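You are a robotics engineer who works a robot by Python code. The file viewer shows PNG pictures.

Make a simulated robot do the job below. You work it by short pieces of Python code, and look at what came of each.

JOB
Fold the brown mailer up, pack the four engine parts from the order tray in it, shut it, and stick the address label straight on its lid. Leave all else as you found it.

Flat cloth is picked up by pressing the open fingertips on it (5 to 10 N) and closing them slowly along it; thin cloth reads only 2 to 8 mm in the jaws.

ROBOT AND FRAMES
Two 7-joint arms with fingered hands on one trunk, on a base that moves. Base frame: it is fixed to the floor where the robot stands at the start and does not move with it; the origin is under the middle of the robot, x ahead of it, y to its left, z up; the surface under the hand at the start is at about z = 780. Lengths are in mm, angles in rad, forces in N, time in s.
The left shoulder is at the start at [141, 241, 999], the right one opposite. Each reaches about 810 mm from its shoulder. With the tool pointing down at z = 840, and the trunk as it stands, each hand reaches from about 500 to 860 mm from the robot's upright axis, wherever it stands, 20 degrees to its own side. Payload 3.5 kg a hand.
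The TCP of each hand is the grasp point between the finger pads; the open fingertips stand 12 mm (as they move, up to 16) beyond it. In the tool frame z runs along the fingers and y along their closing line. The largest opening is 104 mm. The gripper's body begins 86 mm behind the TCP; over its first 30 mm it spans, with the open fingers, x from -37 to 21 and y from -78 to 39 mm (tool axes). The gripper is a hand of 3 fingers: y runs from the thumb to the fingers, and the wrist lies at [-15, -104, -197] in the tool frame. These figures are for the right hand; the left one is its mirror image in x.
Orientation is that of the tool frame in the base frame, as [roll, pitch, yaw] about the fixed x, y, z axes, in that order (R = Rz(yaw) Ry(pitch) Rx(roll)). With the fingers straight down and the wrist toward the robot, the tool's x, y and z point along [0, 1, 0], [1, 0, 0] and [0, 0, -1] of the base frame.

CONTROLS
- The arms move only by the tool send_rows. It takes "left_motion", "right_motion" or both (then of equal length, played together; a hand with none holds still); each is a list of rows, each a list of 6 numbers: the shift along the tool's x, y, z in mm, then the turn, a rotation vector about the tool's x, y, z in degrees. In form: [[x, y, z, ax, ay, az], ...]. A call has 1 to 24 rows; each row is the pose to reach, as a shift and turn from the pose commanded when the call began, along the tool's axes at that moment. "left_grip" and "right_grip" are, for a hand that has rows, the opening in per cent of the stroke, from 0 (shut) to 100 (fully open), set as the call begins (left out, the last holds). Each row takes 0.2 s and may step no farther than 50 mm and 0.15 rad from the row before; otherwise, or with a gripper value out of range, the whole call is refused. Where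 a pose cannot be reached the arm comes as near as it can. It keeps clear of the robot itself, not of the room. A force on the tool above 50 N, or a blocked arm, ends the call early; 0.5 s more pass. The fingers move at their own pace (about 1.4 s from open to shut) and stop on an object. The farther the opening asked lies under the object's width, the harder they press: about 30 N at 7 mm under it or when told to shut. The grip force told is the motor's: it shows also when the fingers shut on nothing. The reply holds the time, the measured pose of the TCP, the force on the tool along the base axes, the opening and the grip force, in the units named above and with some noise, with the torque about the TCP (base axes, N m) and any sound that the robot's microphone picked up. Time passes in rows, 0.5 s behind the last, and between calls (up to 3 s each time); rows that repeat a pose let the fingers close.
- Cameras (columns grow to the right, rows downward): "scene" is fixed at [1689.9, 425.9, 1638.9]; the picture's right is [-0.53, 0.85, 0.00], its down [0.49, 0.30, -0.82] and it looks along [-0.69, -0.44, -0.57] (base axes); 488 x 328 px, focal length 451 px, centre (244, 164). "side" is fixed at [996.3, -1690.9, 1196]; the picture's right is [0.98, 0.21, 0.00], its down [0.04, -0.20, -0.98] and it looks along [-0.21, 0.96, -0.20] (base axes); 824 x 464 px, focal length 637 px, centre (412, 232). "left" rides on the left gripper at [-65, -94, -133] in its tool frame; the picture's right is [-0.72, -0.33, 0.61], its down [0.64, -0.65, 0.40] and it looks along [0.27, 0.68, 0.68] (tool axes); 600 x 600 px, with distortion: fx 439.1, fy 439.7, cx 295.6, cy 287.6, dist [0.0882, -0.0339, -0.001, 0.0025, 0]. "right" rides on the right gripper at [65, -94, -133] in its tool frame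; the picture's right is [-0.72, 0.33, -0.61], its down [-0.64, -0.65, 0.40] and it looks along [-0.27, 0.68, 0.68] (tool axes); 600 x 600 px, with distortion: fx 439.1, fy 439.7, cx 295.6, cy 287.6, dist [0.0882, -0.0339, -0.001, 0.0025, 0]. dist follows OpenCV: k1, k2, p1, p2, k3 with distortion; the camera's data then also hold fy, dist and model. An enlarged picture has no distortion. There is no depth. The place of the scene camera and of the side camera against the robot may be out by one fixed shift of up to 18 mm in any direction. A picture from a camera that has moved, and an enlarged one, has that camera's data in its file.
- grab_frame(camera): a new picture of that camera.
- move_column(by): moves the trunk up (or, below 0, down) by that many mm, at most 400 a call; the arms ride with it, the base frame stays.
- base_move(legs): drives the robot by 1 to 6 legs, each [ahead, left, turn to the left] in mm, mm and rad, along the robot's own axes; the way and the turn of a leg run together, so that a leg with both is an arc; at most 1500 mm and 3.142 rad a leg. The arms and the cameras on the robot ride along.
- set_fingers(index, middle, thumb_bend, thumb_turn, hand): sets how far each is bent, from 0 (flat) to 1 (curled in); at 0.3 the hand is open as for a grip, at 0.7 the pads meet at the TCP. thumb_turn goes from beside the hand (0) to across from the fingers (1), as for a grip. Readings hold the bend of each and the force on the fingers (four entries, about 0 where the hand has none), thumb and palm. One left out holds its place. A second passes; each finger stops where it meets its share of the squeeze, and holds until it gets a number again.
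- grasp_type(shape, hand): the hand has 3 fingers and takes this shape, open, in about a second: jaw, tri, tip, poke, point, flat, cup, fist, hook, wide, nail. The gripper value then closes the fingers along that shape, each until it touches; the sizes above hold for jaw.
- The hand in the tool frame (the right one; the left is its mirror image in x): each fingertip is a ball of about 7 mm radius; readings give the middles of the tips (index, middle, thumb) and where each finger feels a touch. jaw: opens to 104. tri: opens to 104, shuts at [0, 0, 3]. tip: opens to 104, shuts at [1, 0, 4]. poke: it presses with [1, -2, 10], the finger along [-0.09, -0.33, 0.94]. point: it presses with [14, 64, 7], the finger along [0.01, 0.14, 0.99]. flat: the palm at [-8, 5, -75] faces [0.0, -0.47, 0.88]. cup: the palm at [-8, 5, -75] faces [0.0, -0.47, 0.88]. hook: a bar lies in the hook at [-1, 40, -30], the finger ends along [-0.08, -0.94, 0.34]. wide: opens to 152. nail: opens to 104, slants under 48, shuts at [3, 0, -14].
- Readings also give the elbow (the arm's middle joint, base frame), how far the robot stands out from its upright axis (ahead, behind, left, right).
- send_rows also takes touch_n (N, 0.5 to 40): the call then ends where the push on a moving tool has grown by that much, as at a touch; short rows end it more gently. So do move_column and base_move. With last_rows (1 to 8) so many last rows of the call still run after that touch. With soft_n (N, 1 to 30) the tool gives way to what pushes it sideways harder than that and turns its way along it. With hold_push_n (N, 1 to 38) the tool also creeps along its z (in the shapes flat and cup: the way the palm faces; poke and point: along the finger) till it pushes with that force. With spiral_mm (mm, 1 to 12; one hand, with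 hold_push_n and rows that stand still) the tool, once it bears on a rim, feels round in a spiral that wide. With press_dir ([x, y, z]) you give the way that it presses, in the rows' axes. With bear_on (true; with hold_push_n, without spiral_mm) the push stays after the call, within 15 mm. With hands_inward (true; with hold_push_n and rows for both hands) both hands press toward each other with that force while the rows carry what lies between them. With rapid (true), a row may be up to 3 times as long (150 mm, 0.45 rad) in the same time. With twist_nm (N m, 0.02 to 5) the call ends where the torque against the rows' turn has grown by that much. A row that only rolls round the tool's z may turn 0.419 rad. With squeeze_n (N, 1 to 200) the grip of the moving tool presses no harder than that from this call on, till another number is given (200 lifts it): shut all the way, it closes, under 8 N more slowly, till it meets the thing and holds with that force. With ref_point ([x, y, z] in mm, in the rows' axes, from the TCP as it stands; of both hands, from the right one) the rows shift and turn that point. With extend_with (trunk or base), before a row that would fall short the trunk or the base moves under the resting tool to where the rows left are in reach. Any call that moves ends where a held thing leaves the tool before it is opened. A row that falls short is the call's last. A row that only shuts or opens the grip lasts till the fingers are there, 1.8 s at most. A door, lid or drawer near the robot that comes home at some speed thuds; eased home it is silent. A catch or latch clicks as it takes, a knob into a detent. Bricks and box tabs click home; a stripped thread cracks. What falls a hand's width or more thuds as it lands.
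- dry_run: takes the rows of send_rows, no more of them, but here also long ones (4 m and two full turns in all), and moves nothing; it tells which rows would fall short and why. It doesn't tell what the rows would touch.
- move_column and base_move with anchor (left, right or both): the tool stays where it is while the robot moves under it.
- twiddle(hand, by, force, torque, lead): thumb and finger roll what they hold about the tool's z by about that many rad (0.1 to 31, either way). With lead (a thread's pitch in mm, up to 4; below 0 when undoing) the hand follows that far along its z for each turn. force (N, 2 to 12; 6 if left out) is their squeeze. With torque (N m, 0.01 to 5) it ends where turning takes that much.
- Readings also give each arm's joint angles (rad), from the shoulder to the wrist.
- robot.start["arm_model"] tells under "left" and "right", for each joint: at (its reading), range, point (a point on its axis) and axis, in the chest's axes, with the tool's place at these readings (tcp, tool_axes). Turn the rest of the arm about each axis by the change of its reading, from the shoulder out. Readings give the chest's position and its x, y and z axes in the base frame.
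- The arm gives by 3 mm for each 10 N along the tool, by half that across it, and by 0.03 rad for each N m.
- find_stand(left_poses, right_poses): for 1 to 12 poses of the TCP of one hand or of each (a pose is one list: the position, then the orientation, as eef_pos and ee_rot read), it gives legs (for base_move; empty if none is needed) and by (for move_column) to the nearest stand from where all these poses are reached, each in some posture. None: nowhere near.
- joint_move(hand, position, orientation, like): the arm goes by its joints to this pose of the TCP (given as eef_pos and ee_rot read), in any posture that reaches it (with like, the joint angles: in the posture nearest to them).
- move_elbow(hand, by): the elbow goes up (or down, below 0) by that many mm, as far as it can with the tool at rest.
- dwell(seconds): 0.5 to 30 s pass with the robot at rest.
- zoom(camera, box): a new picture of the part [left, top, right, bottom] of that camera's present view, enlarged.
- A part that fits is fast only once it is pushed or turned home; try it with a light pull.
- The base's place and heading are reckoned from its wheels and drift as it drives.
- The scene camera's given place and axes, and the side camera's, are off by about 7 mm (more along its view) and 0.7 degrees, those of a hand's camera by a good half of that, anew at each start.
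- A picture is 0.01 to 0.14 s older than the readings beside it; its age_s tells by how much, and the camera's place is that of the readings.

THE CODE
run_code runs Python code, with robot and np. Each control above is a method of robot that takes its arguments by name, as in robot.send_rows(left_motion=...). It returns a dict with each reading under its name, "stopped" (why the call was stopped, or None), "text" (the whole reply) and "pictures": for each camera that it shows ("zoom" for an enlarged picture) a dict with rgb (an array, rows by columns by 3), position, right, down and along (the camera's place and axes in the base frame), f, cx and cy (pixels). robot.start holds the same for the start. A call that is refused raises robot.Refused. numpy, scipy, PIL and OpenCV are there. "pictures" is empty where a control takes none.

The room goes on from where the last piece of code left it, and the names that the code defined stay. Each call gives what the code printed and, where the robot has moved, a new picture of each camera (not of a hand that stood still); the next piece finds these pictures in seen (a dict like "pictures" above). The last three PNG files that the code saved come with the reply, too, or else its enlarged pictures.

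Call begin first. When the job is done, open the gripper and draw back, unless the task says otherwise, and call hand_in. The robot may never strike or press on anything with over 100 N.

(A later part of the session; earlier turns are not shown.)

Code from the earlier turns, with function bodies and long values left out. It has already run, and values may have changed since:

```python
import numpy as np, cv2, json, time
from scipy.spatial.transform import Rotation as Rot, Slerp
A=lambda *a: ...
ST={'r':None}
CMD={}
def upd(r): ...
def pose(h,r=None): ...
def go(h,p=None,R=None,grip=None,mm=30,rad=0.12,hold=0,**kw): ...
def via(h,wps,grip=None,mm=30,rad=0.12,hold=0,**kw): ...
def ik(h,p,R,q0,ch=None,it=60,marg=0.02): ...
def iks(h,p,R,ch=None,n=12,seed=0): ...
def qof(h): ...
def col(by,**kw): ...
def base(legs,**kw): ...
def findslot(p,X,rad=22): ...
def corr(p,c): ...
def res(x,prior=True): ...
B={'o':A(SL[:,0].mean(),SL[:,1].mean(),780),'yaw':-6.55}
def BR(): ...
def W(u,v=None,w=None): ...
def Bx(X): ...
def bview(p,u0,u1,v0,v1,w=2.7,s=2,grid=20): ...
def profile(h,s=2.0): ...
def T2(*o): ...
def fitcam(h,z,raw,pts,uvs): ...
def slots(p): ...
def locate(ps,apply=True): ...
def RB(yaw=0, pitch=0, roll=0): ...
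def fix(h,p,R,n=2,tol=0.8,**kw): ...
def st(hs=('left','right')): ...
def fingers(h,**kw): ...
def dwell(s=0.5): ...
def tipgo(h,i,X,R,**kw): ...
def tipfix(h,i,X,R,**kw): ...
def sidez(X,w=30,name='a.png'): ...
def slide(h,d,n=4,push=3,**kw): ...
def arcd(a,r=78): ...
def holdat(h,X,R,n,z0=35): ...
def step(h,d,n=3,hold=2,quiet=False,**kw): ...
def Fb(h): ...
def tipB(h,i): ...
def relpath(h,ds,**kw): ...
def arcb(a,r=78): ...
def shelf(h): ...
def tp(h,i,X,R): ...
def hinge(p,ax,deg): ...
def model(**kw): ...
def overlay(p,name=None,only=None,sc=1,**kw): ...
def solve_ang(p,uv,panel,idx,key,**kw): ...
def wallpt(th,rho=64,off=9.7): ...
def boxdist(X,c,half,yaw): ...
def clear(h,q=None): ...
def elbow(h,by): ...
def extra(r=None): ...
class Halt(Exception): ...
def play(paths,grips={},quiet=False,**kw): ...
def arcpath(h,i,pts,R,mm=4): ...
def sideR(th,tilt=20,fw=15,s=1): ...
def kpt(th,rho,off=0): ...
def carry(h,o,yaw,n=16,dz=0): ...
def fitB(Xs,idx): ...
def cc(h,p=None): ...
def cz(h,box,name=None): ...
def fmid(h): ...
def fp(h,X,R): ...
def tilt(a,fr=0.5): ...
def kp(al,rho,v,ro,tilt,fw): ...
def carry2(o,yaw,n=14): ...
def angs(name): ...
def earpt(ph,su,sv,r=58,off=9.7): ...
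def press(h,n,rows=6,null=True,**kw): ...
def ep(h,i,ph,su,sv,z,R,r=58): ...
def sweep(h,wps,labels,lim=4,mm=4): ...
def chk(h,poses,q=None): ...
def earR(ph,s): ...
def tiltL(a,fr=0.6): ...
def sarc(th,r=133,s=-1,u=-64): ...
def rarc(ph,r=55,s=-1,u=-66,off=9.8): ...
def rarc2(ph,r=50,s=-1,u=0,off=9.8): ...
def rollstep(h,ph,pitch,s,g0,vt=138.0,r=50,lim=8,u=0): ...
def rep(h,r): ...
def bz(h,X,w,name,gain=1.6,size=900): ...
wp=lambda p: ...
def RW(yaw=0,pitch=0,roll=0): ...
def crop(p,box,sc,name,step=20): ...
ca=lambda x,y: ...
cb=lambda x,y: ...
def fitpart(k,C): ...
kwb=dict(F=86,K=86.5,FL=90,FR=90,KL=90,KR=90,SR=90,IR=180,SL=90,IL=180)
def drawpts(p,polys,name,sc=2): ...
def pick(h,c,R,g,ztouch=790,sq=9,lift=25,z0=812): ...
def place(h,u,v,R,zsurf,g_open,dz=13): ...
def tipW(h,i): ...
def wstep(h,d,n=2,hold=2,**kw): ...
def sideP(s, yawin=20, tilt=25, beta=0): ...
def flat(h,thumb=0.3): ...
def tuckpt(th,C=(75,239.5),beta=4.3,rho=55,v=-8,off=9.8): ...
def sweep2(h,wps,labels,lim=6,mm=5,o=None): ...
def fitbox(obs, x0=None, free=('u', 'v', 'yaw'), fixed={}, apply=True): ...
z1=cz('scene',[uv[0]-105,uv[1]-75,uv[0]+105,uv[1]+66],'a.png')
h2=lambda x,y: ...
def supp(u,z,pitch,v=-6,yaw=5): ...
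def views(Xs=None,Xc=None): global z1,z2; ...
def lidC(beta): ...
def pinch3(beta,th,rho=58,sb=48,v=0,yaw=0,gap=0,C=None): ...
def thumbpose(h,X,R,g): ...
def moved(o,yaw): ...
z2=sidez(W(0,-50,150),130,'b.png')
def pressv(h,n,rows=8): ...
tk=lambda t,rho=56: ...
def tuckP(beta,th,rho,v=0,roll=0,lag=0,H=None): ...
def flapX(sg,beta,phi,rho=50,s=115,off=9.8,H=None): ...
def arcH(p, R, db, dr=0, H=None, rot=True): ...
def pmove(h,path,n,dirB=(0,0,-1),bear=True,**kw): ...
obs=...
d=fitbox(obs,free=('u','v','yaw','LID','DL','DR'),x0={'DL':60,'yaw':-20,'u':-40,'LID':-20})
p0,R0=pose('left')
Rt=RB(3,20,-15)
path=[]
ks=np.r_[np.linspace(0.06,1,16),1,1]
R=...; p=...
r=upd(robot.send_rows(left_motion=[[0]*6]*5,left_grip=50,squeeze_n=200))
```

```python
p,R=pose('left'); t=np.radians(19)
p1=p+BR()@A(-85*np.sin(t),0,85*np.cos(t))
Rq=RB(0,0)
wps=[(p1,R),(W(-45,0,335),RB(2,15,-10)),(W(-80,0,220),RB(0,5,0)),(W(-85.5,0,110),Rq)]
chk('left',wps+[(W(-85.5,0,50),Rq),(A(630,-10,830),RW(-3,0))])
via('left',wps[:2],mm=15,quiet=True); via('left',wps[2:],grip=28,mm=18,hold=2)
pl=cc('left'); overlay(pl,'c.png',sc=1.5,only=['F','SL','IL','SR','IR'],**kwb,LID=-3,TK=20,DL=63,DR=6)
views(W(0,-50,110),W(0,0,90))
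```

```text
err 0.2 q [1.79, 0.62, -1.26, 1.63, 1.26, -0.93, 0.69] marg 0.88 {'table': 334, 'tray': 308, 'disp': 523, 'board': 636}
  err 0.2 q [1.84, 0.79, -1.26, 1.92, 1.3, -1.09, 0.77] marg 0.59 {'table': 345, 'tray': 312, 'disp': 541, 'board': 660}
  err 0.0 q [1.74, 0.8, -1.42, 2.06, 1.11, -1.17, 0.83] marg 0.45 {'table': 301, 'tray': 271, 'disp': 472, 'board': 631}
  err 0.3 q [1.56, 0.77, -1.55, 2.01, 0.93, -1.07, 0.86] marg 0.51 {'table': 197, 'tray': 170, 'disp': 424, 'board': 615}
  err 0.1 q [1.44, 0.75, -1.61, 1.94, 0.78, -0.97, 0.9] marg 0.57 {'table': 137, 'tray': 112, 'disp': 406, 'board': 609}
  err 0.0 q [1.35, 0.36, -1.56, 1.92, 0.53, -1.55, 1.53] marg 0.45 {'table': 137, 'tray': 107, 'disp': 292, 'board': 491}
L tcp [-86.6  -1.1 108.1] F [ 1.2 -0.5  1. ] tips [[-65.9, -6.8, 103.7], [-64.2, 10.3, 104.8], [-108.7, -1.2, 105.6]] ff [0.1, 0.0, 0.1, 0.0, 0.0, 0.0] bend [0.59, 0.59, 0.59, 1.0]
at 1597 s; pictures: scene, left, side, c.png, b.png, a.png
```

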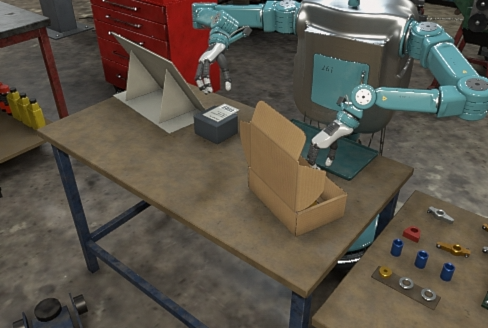

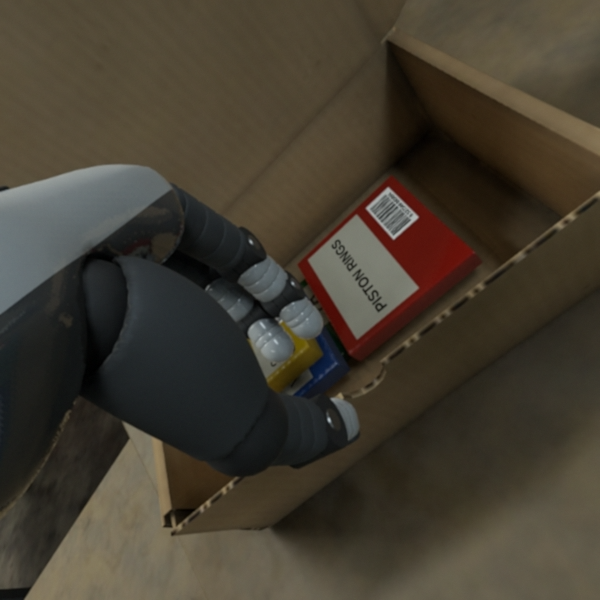

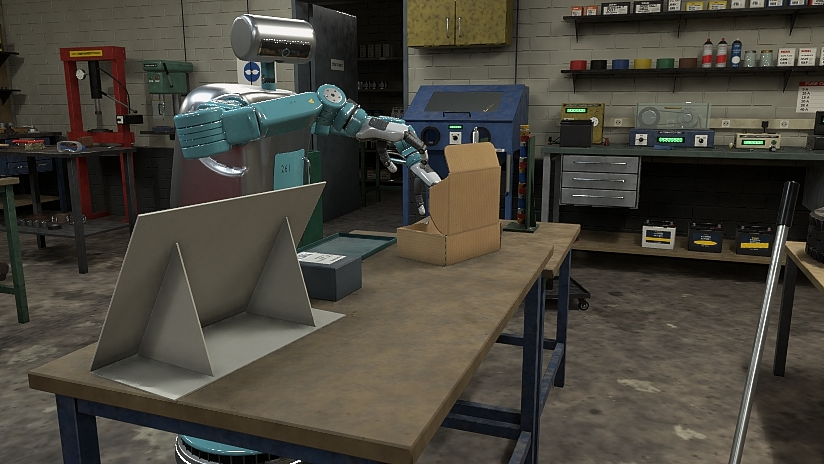

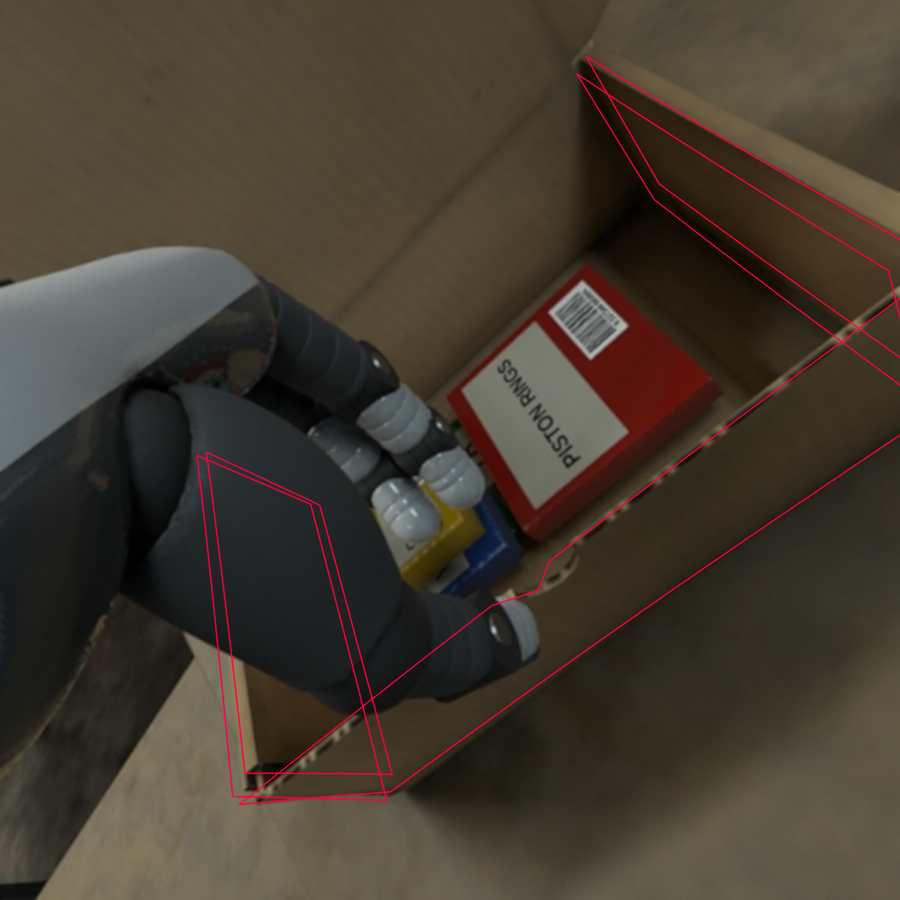

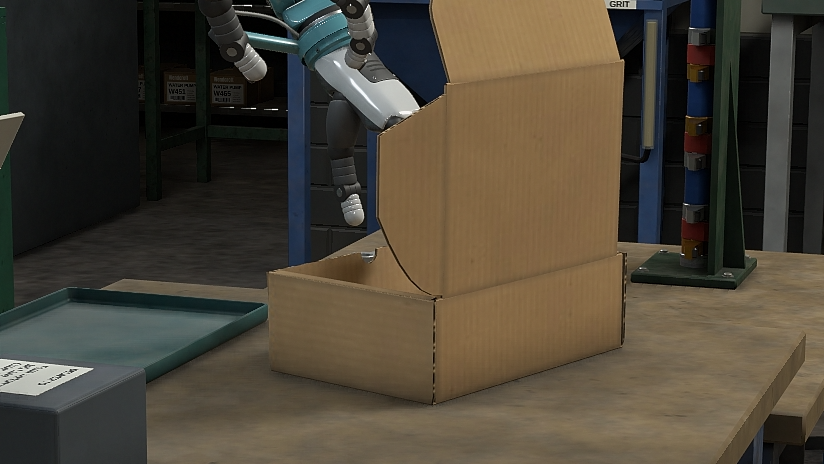

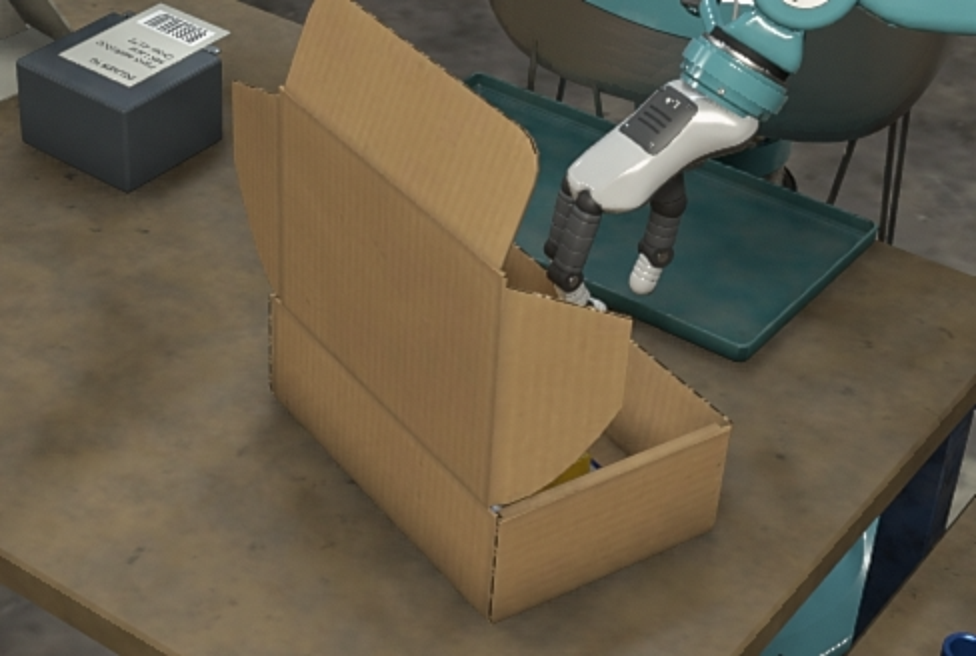

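```python
go('left',W(-85.5,-5,52),Rq,mm=5,touch_n=2,quiet=True); st(('left',))
r=upd(robot.send_rows(left_motion=[[0]*6]*5,left_grip=0,squeeze_n=18)); extra(r); rep('left',r); CMD.clear()
p,R=pose('left')
go('left',A(628,-8,p[2]),RW(-1,0),mm=4,rad=0.03,hold=2); rep('left',ST['r'])
B['o']=A(713.5,-11,780); B['yaw']=-3
r=upd(robot.send_rows(left_motion=[[0]*6]*4,left_grip=28,squeeze_n=200)); extra(r); CMD.clear()
p,R=pose('left'); go('left',p+A(0,0,75),R,mm=8,quiet=True); go('left',W(-80,20,230),RB(-10,10,-10),mm=15)
views(W(30,-50,140),W(40,0,120))
```

```text
L tcp [-88.4  -7.2  48.6] F [1.3 0.4 0.1] tips [[-67.8, -13.0, 44.2], [-66.0, 4.1, 45.3], [-110.6, -7.2, 46.1]] ff [0.0, 0.1, 0.1, 0.0, 0.1, 0.0] bend [0.59, 0.59, 0.59, 1.0]
None 0.0 17.9 [13.3, 5.7, 0.1, 0.0, 17.9, 0.0] [[-2.6, 2.0, 4.4], [10.5, 2.1, 3.8], [0.5, -1.2, 2.0]] [ 0.5 -1.  -0.7] [-81.9  -9.8  44.5] [-95.   -6.9  45.9] []
L tcp [-69.2 -88.   47.9] F [0.4 0.6 0.8] tips [[-64.3, -87.7, 44.5], [-68.5, -75.0, 44.5], [-77.1, -90.5, 45.1]] ff [13.8, 6.0, 0.0, 0.1, 18.9, 0.0] bend [0.7, 0.7, 0.7, 1.0]
None 0.0 18.0 [13.8, 6.0, 0.0, 0.1, 18.9, 0.0] [[-1.2, 1.6, 3.6], [10.8, 3.6, 4.0], [1.8, -2.1, 1.6]] [0.4 0.6 0.8] [-64.3 -87.7  44.5] [-77.1 -90.5  45.1] []
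L tcp [-81.7  17.3 233.1] F [ 0.  -0.3 -0.1] tips [[-60.8, 6.9, 234.3], [-58.3, 23.4, 231.2], [-103.9, 20.0, 225.4]] ff [0.1, 0.0, 0.0, 0.1, 0.0, 0.1] bend [0.59, 0.59, 0.59, 1.0]
at 1613 s; pictures: scene, left, side, b.png, a.png
```

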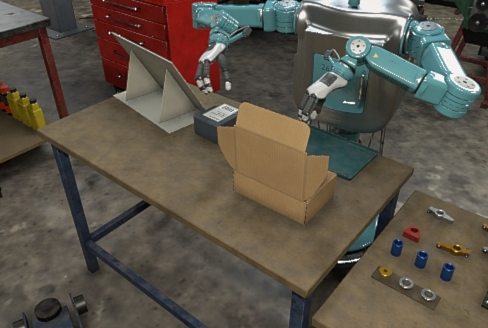

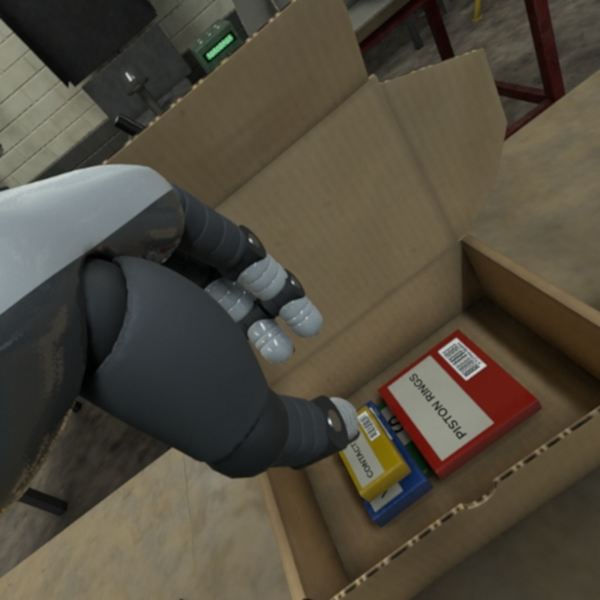

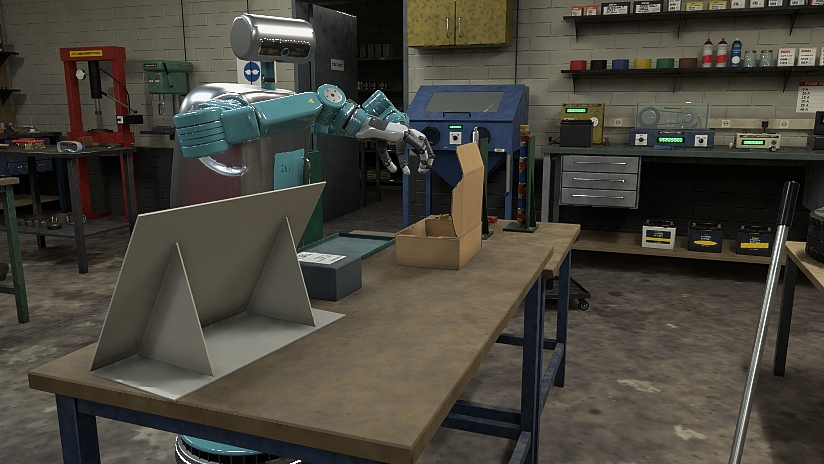

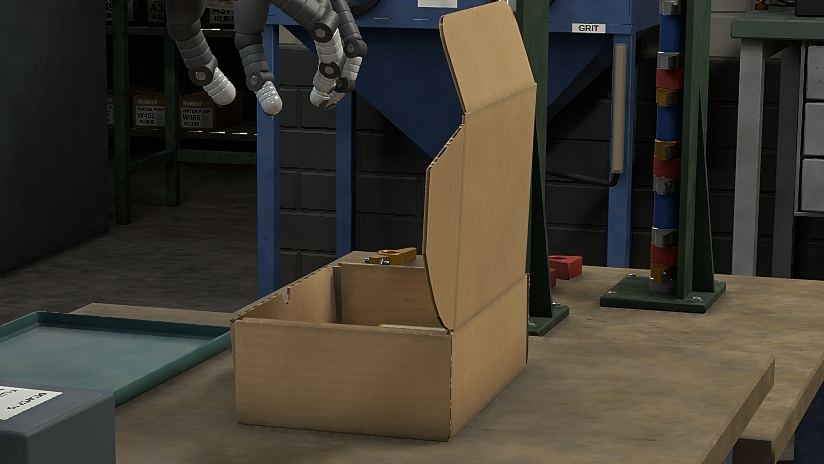

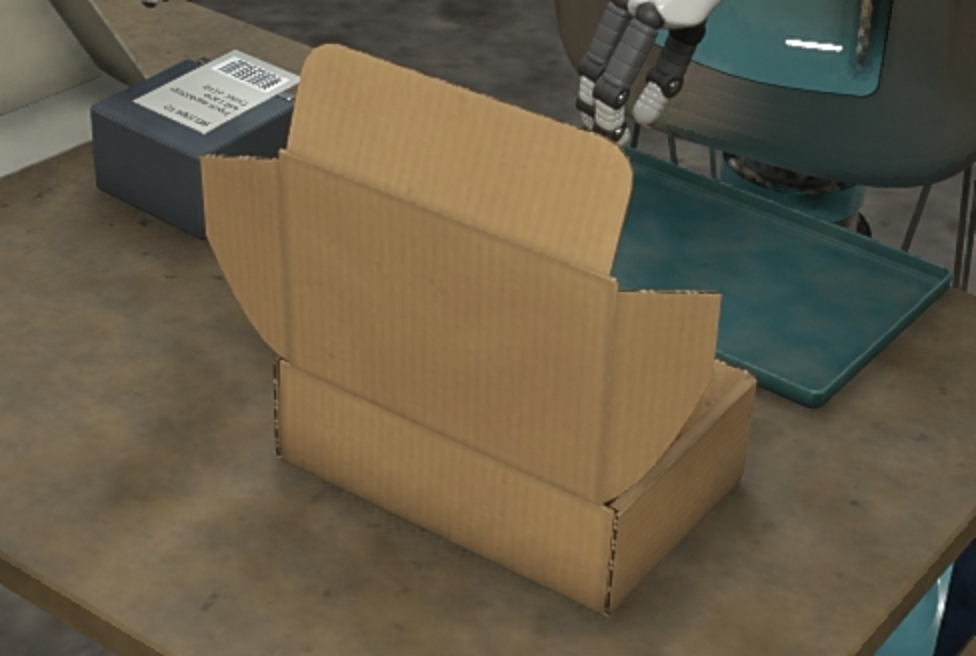

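```python
obs=[(z2,(237,422),None,(-84.8,-129,0)),(z2,(448,441),None,(84.8,-129,0)),(z2,(527,362),None,(84.8,129,0)),(z2,(464,113),'LID',1),(z2,(428,167),'DR',6),(z2,(536,83),'LID',2),
(z1,h2(277,457),None,(84.8,-129,0)),(z1,h2(607,614),None,(84.8,129,0)),(z1,h2(742,480),None,(-84.8,129,0)),(z1,h2(280,149),'LID',1),(z1,h2(617,279),'LID',2),(z1,h2(201,156),'DR',6),(z1,h2(720,294),'DL',6)]
d=fitbox(obs,free=('u','v','yaw','LID','DL','DR'),x0={'DL':60})
print(B)
overlay(z2,'b.png',**kwb,LID=d['LID'],TK=22,DL=d['DL'],DR=d['DR'])
overlay(cc('left'),'c.png',sc=1.5,**kwb,LID=d['LID'],TK=22,DL=d['DL'],DR=d['DR'])
sidez(W(85,-125,85),22,'a.png')
```

```text
{'u': 0.2, 'v': -2.5, 'yaw': -3.7, 'LID': -1.1, 'DL': 63.1, 'DR': 5.2} res [-3.5, 2.5, 1.4, 2.0, 0.8, 5.0, 0.3, 1.5, 0.5, 0.9, -0.8, 0.3, -1.1, 0.4, 1.1, 3.3, 1.6, -0.3, 0.7, 0.8, 0.1, 1.5, 0.6, -1.3, 0.5, -0.6]
{'o': array([713.6, -13.5, 780. ]), 'yaw': -6.7}
at 1613 s; pictures: b.png, c.png, a.png
```

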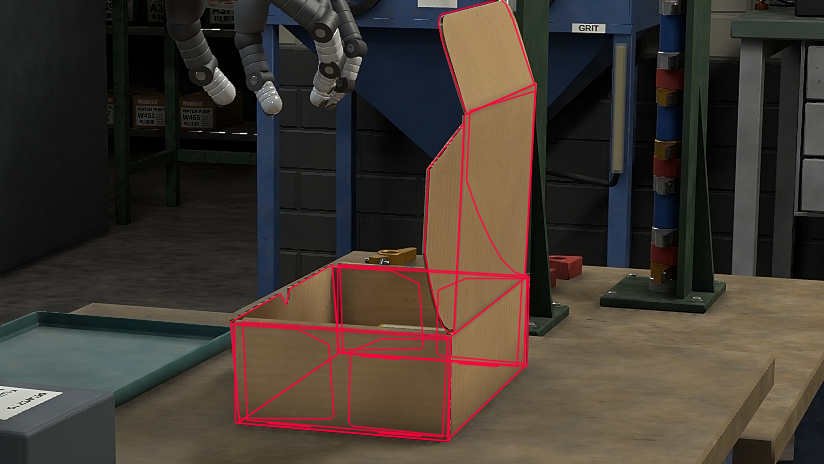

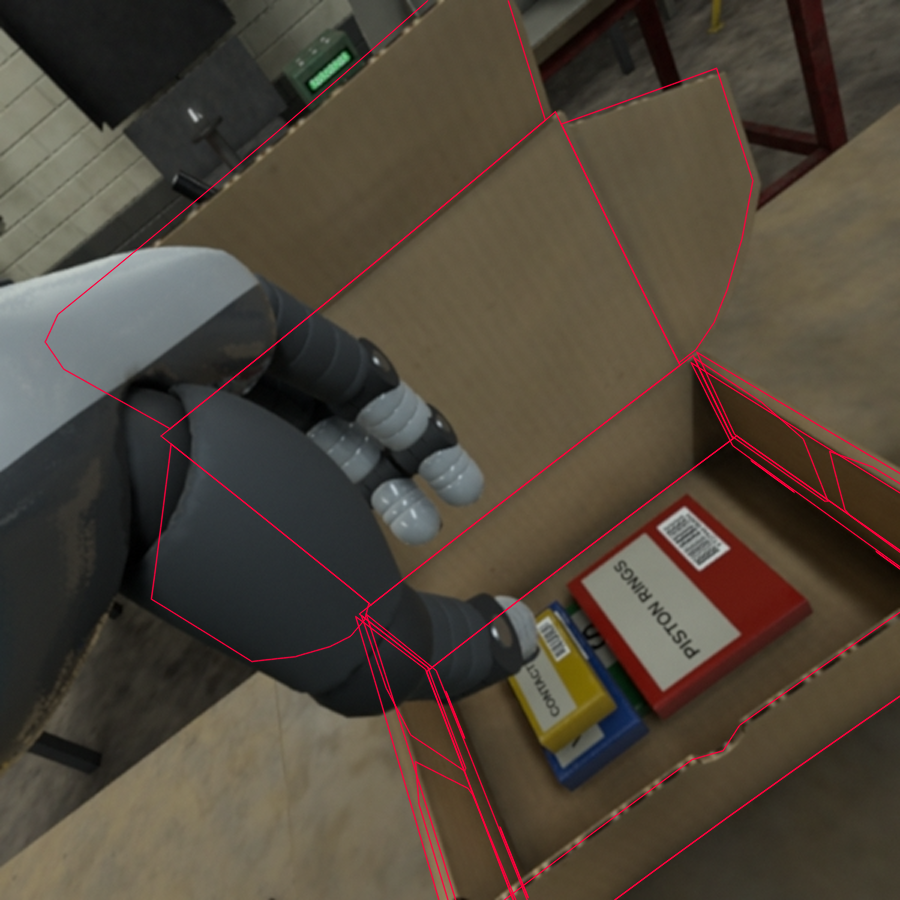

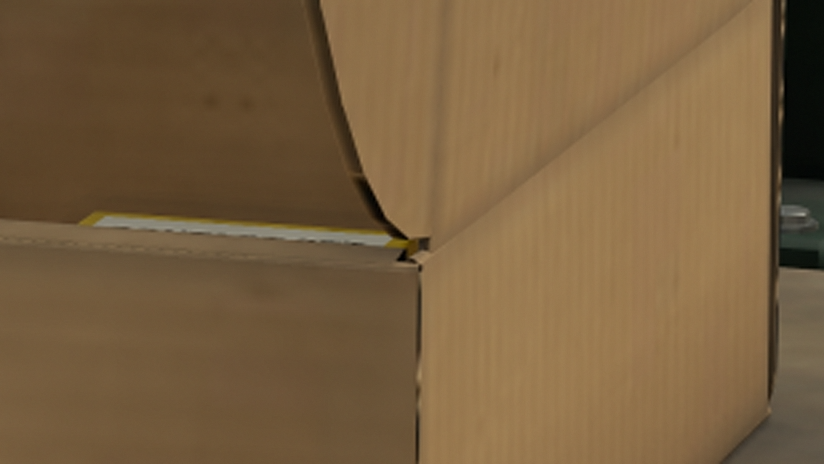

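```python
wps=[(W(-20,-10,335),RB(-3,18,-15)),tuckP(-2,22,105,-58,-15,0),tuckP(-2,22,19,-58,-15,0)]
chk('left',wps); print(Bx(pose('right')[0]))
CMD.clear()
via('left',wps[:2],grip=45,mm=18,hold=1,quiet=True)
go('left',*wps[2],mm=5,touch_n=2)
r=upd(robot.send_rows(left_motion=[[0]*6]*6,left_grip=0,squeeze_n=28)); extra(r); rep('left',r); CMD.clear()
p0,R0=pose('left'); p1=p0+BR()@A(-3,0,0); pmove('left',[(p0,R0)]*3+[(p1,R0)]*6,13)
views(W(60,-50,160),W(60,-30,150))
```

```text
err 0.0 q [1.71, 0.48, -1.13, 1.97, 0.85, -1.45, 1.29] marg 0.54 {'table': 319, 'tray': 299, 'disp': 466, 'board': 570}
  err 0.1 q [1.75, 0.25, -1.19, 1.61, 0.74, -1.35, 1.24] marg 0.65 {'table': 327, 'tray': 297, 'disp': 437, 'board': 518}
  err 0.2 q [1.61, 0.25, -1.27, 1.54, 0.61, -1.19, 1.26] marg 0.65 {'table': 286, 'tray': 273, 'disp': 383, 'board': 501}
[  -9.7 -254.3  274.9]
L tcp [ 79.4 -55.3 259.8] F [0.2 0.4 0. ] tips [[109.6, -62.2, 268.0], [110.5, -45.4, 264.0], [50.9, -56.3, 246.4]] ff [0.0, 0.0, 0.1, 0.1, 0.0, 0.0] bend [0.52, 0.52, 0.54, 1.0]
None 0.0 28.3 [13.9, 12.8, 0.1, 0.0, 26.2, 0.1] [[-4.8, 0.7, 2.9], [14.7, 1.0, 4.2], [1.5, -1.7, 3.1]] [-0.1 -0.4 -0.2] [ 84.5 -61.6 259.6] [ 73.9 -55.  254.3] []
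L tcp [ 77.6 -53.9 258.3] F [-0.   0.9 13.8] tips [[82.5, -60.1, 258.4], [84.9, -44.5, 254.0], [73.1, -53.9, 253.2]] ff [17.3, 15.1, 0.0, 0.0, 27.4, 0.0] bend [0.71, 0.7, 0.71, 1.0]
at 1625 s; pictures: scene, left, side, b.png, a.png
```

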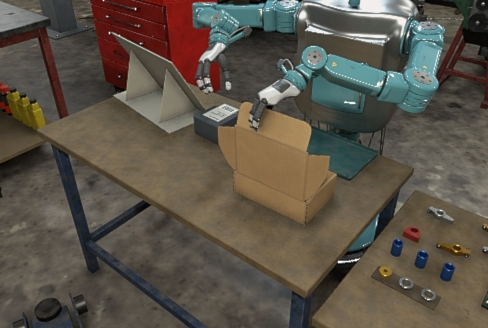

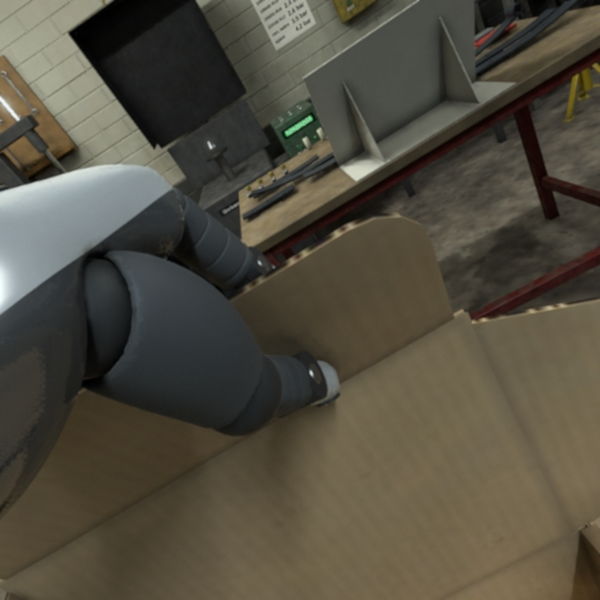

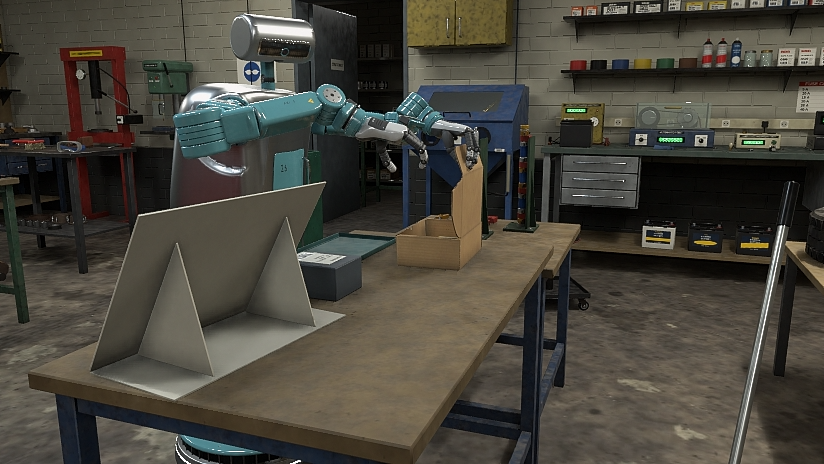

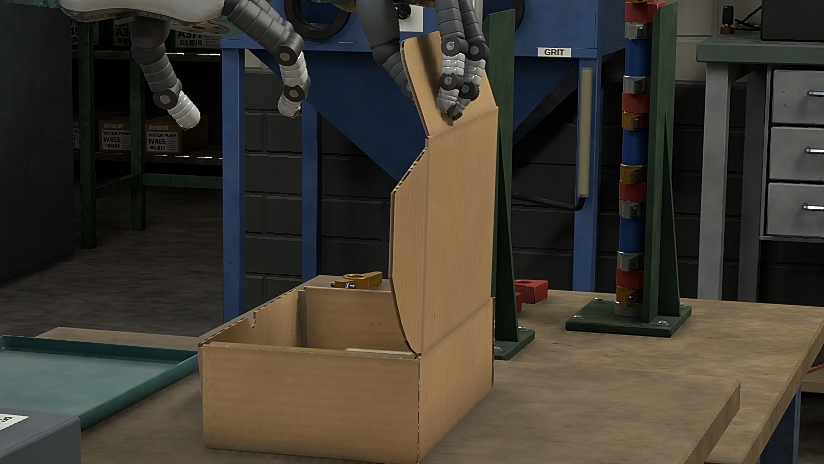

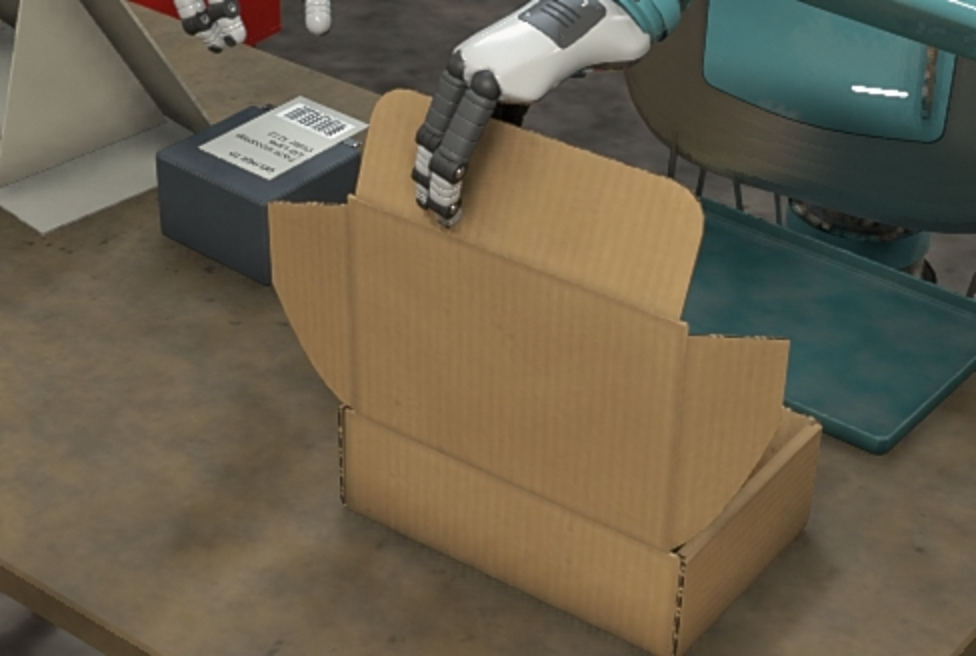

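```python
BETA=-1.3
RRf=RB(-3,10,35)
X0=flapX(-1,BETA,5,rho=54,s=110,off=26)
CMD.pop('right',None)
via('right',[tp('right',0,X0+BR()@A(-60,-70,15),RRf),tp('right',0,X0+BR()@A(0,-45,5),RRf)],mm=18,rad=0.08,quiet=True)
tipgo('right',0,X0,RRf,mm=8,hold=1); print(clear('right'))
phis=[5,15,25,35]
ok=sweep2('right',[tp('right',0,flapX(-1,BETA,f,54,110),RRf) for f in phis],phis,lim=5,mm=4)
st(); views(W(60,-50,160),W(60,-30,150))
```

```text
R tcp [  68.  -175.4  180.1] F [-0.4 -0.2  0. ] tips [[106.7, -170.3, 187.5], [107.6, -184.0, 177.6], [28.9, -171.2, 170.5]] ff [0.0, 0.0, 0.1, 0.0, 0.0, 0.0] bend [0.45, 0.45, 0.47, 1.0]
{'table': 230, 'tray': 247, 'disp': 182, 'board': 125}
5 [ 0.4  0.  -0.2] [0.0, 0.0, 0.1, 0.1, 0.0, 0.0] | other [-0.8  2.  12.5] [17.3, 15.5, 0.1, 0.0, 28.1, 0.0]
15 [ 1.3 -0.2 -1.3] [1.3, 0.0, 0.0, 0.0, 0.0, 0.0] | other [-0.1  1.7 13.1] [17.2, 16.0, 0.0, 0.0, 29.0, 0.0]
25 [ 3.  -0.6  1.1] [2.4, 0.0, 0.0, 0.0, 0.1, 0.0] | other [-0.9  2.9 12.5] [16.9, 14.9, 0.0, 0.0, 28.5, 0.1]
35 [ 3.8 -0.1 -0.3] [2.8, 0.1, 0.0, 0.1, 0.0, 0.0] | other [-1.   1.9 13.6] [16.9, 14.8, 0.1, 0.0, 28.7, 0.0]
L tcp [ 77.4 -53.6 257.9] F [-1.   1.9 13.6] tips [[84.2, -61.0, 259.4], [85.6, -42.9, 253.4], [73.1, -55.9, 253.5]] ff [16.9, 14.8, 0.1, 0.0, 28.7, 0.0] bend [0.7, 0.7, 0.72, 1.0]
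R tcp [  23.1 -169.7  184.6] F [ 3.8 -0.1 -0.3] tips [[63.0, -164.8, 192.0], [62.7, -178.3, 182.1], [-16.0, -165.5, 175.0]] ff [2.8, 0.1, 0.0, 0.1, 0.0, 0.0] bend [0.45, 0.45, 0.47, 1.0]
at 1634 s; pictures: scene, right, side, b.png, a.png
```

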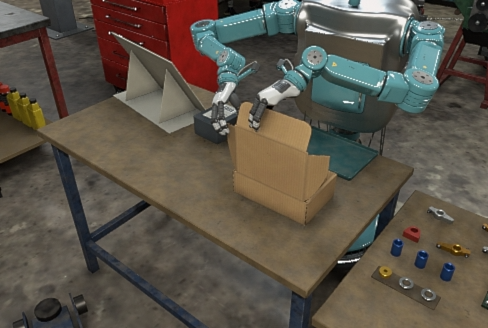

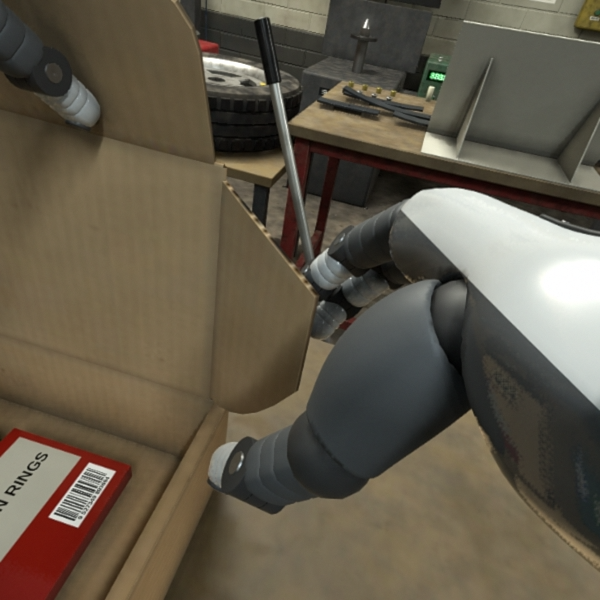

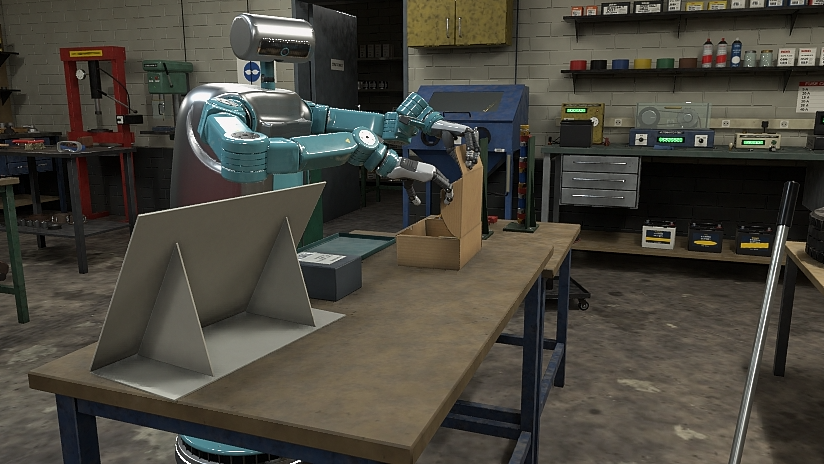

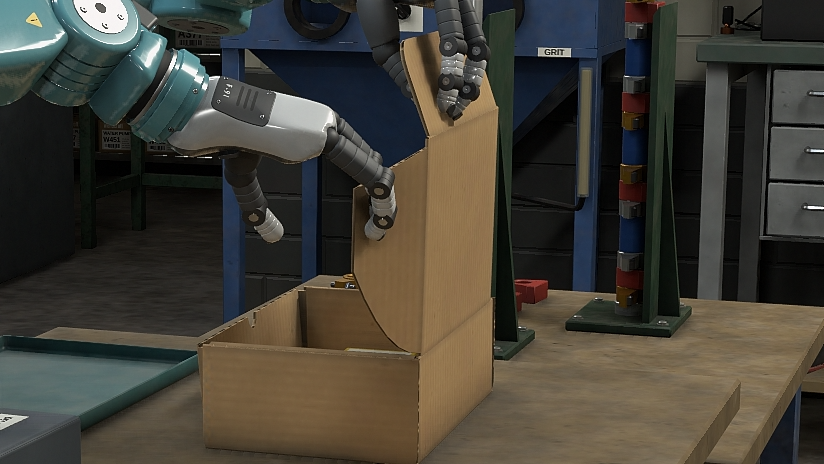

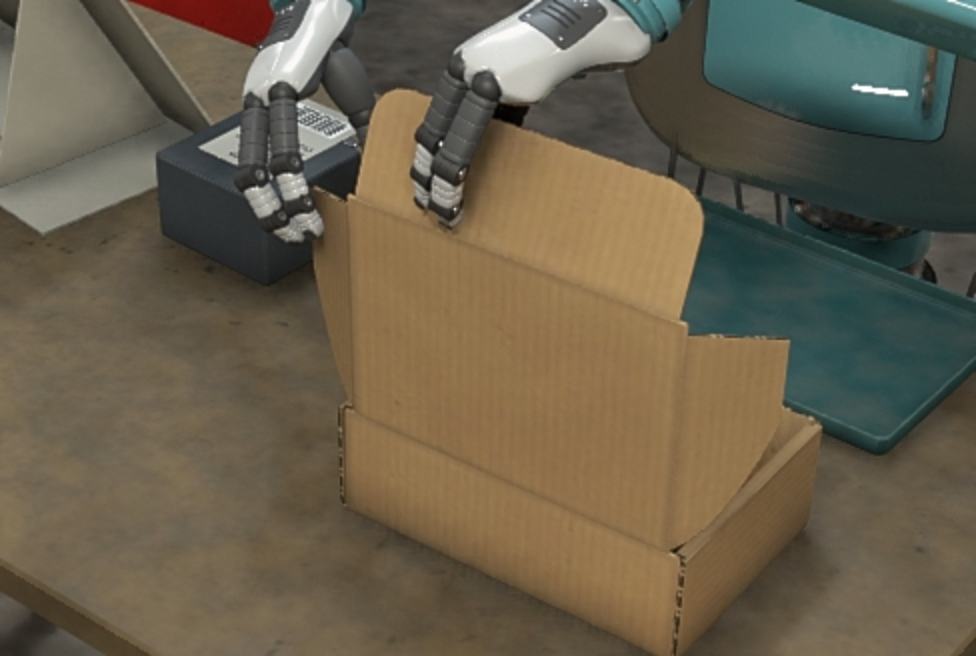

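```python
phis=[46,57,68,79,90]
ok=sweep2('right',[tp('right',0,flapX(-1,BETA,f,53,110),RRf) for f in phis],phis,lim=5,mm=4)
st(); views(W(60,-50,160),W(60,-30,150))
pr=cc('right'); overlay(pr,'c.png',sc=1.5,only=['LID','DR','SR','IR'],**kwb,LID=-0.5,TK=22,DL=63,DR=90)
```

```text
46 [ 3.1 -0.4  0.8] [2.6, 0.0, 0.1, 0.1, 0.0, 0.0] | other [-2.2  3.7 13.7] [16.9, 14.6, 0.1, 0.1, 28.9, 0.0]
57 [ 2.1 -0.8  0.8] [2.4, 0.0, 0.0, 0.1, 0.0, 0.0] | other [-1.5  2.7 12.7] [16.9, 14.7, 0.0, 0.0, 28.6, 0.1]
68 [ 2.8 -1.2  0.3] [2.1, 0.1, 0.0, 0.0, 0.1, 0.1] | other [-1.   2.6 11.1] [16.7, 14.8, 0.1, 0.1, 28.1, 0.0]
79 [ 1.1 -1.7 -0.5] [2.2, 0.0, 0.0, 0.0, 0.0, 0.0] | other [-1.2  1.7 13.1] [16.7, 14.9, 0.0, 0.0, 27.9, 0.0]
90 [ 0.4 -2.7  1. ] [2.0, 0.0, 0.0, 0.0, 0.0, 0.0] | other [-0.4  2.2 12.2] [16.5, 15.2, 0.0, 0.0, 27.6, 0.0]
L tcp [ 77.6 -53.7 257.8] F [-0.4  2.2 12.2] tips [[84.0, -60.1, 258.8], [86.3, -44.0, 254.0], [73.3, -56.0, 253.4]] ff [16.5, 15.2, 0.0, 0.0, 27.6, 0.0] bend [0.71, 0.7, 0.71, 1.0]
R tcp [  -8.4 -130.1  183.9] F [ 0.4 -2.7  1. ] tips [[30.3, -124.8, 190.8], [31.3, -138.7, 181.5], [-47.4, -125.9, 174.2]] ff [2.0, 0.0, 0.0, 0.0, 0.0, 0.0] bend [0.46, 0.45, 0.47, 1.0]
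at 1640 s; pictures: scene, right, side, b.png, a.png, c.png
```

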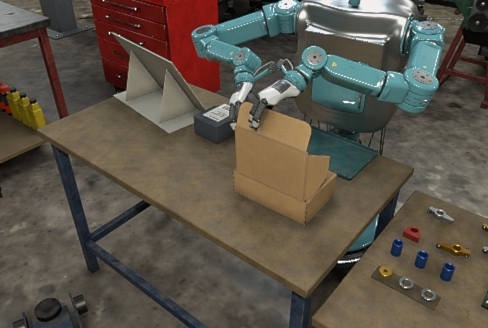

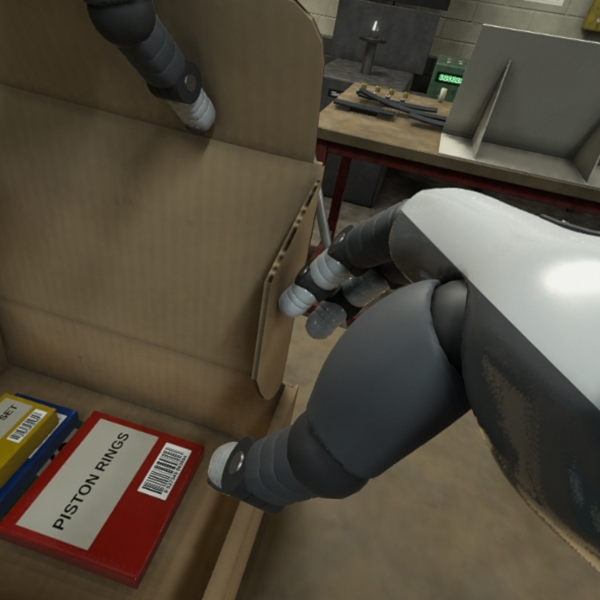

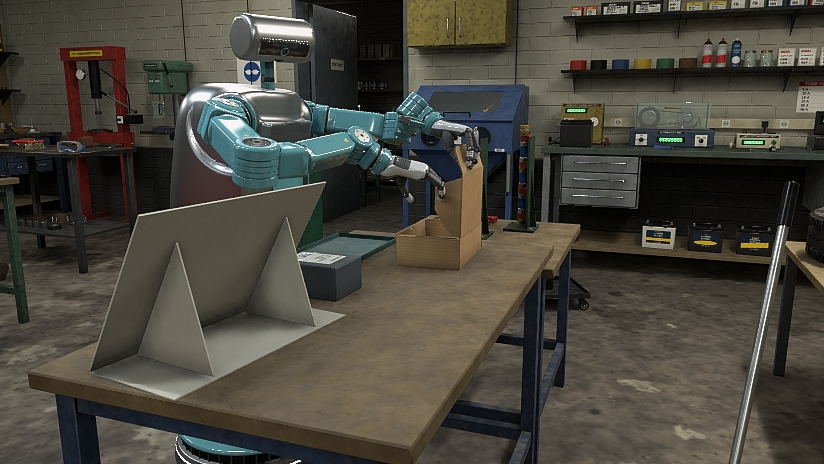

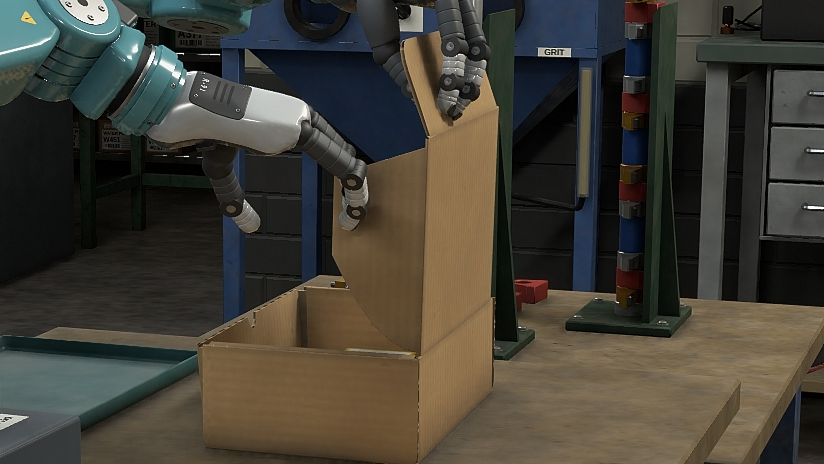

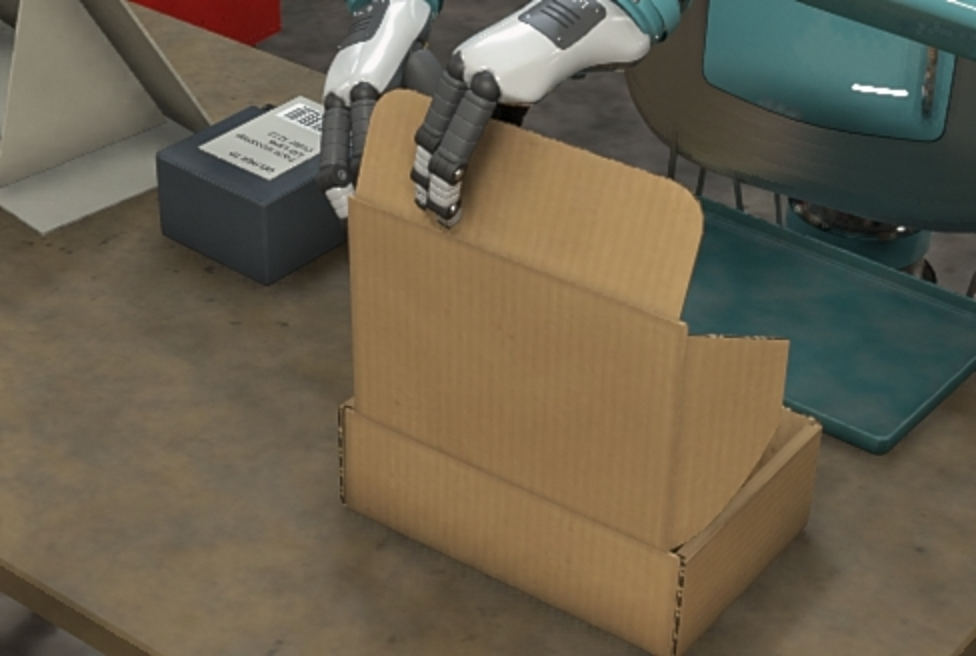

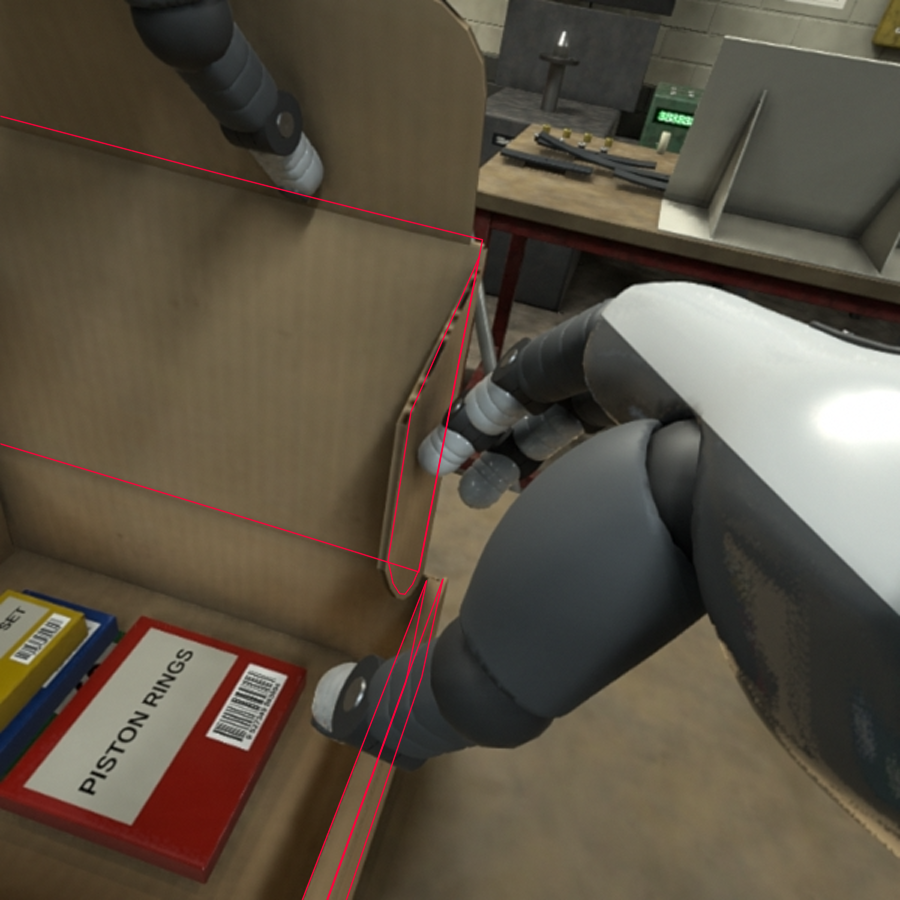

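```python
phis=[95]
ok=sweep2('right',[tp('right',0,flapX(-1,BETA,f,53,110),RRf) for f in phis],phis,lim=5,mm=3)
dwell(1.0)
via('right',[tp('right',0,flapX(-1,BETA,f,53,110),RRf) for f in (80,65,50)],mm=5,quiet=True)
p,R=pose('right'); via('right',[(p+BR()@A(-10,-40,15),R),(W(-30,-250,240),RB(0,15,30))],mm=15,quiet=True); print(clear('right'))
p0,R0=pose('left'); pmove('left',[(p0,R0)]*5,2,bear=False)
r=upd(robot.send_rows(left_motion=[[0]*6]*5,left_grip=40,squeeze_n=200)); extra(r); rep('left',r); CMD.clear()
views(W(60,-50,160),W(60,0,150))
```

```text
95 [ 0.3 -2.1  1. ] [2.0, 0.0, 0.0, 0.1, 0.1, 0.0] | other [-0.6  2.3 12.7] [16.5, 15.4, 0.0, 0.1, 27.3, 0.0]
{'table': 288, 'tray': 273, 'disp': 211, 'board': 181}
L tcp [ 77.9 -54.5 257.9] F [0.9 0.1 2.3] tips [[83.2, -61.6, 257.9], [86.6, -44.8, 254.0], [73.5, -55.0, 253.3]] ff [15.2, 13.2, 0.0, 0.0, 27.4, 0.1] bend [0.71, 0.7, 0.71, 1.0]
None 38.6 0.0 [0.0, 0.1, 0.0, 0.0, 0.1, 0.0] None [-0.9  1.  -0.2] [105.7 -59.5 263.9] [ 51.9 -54.6 244.2] []
at 1649 s; pictures: scene, right, left, side, b.png, a.png
```

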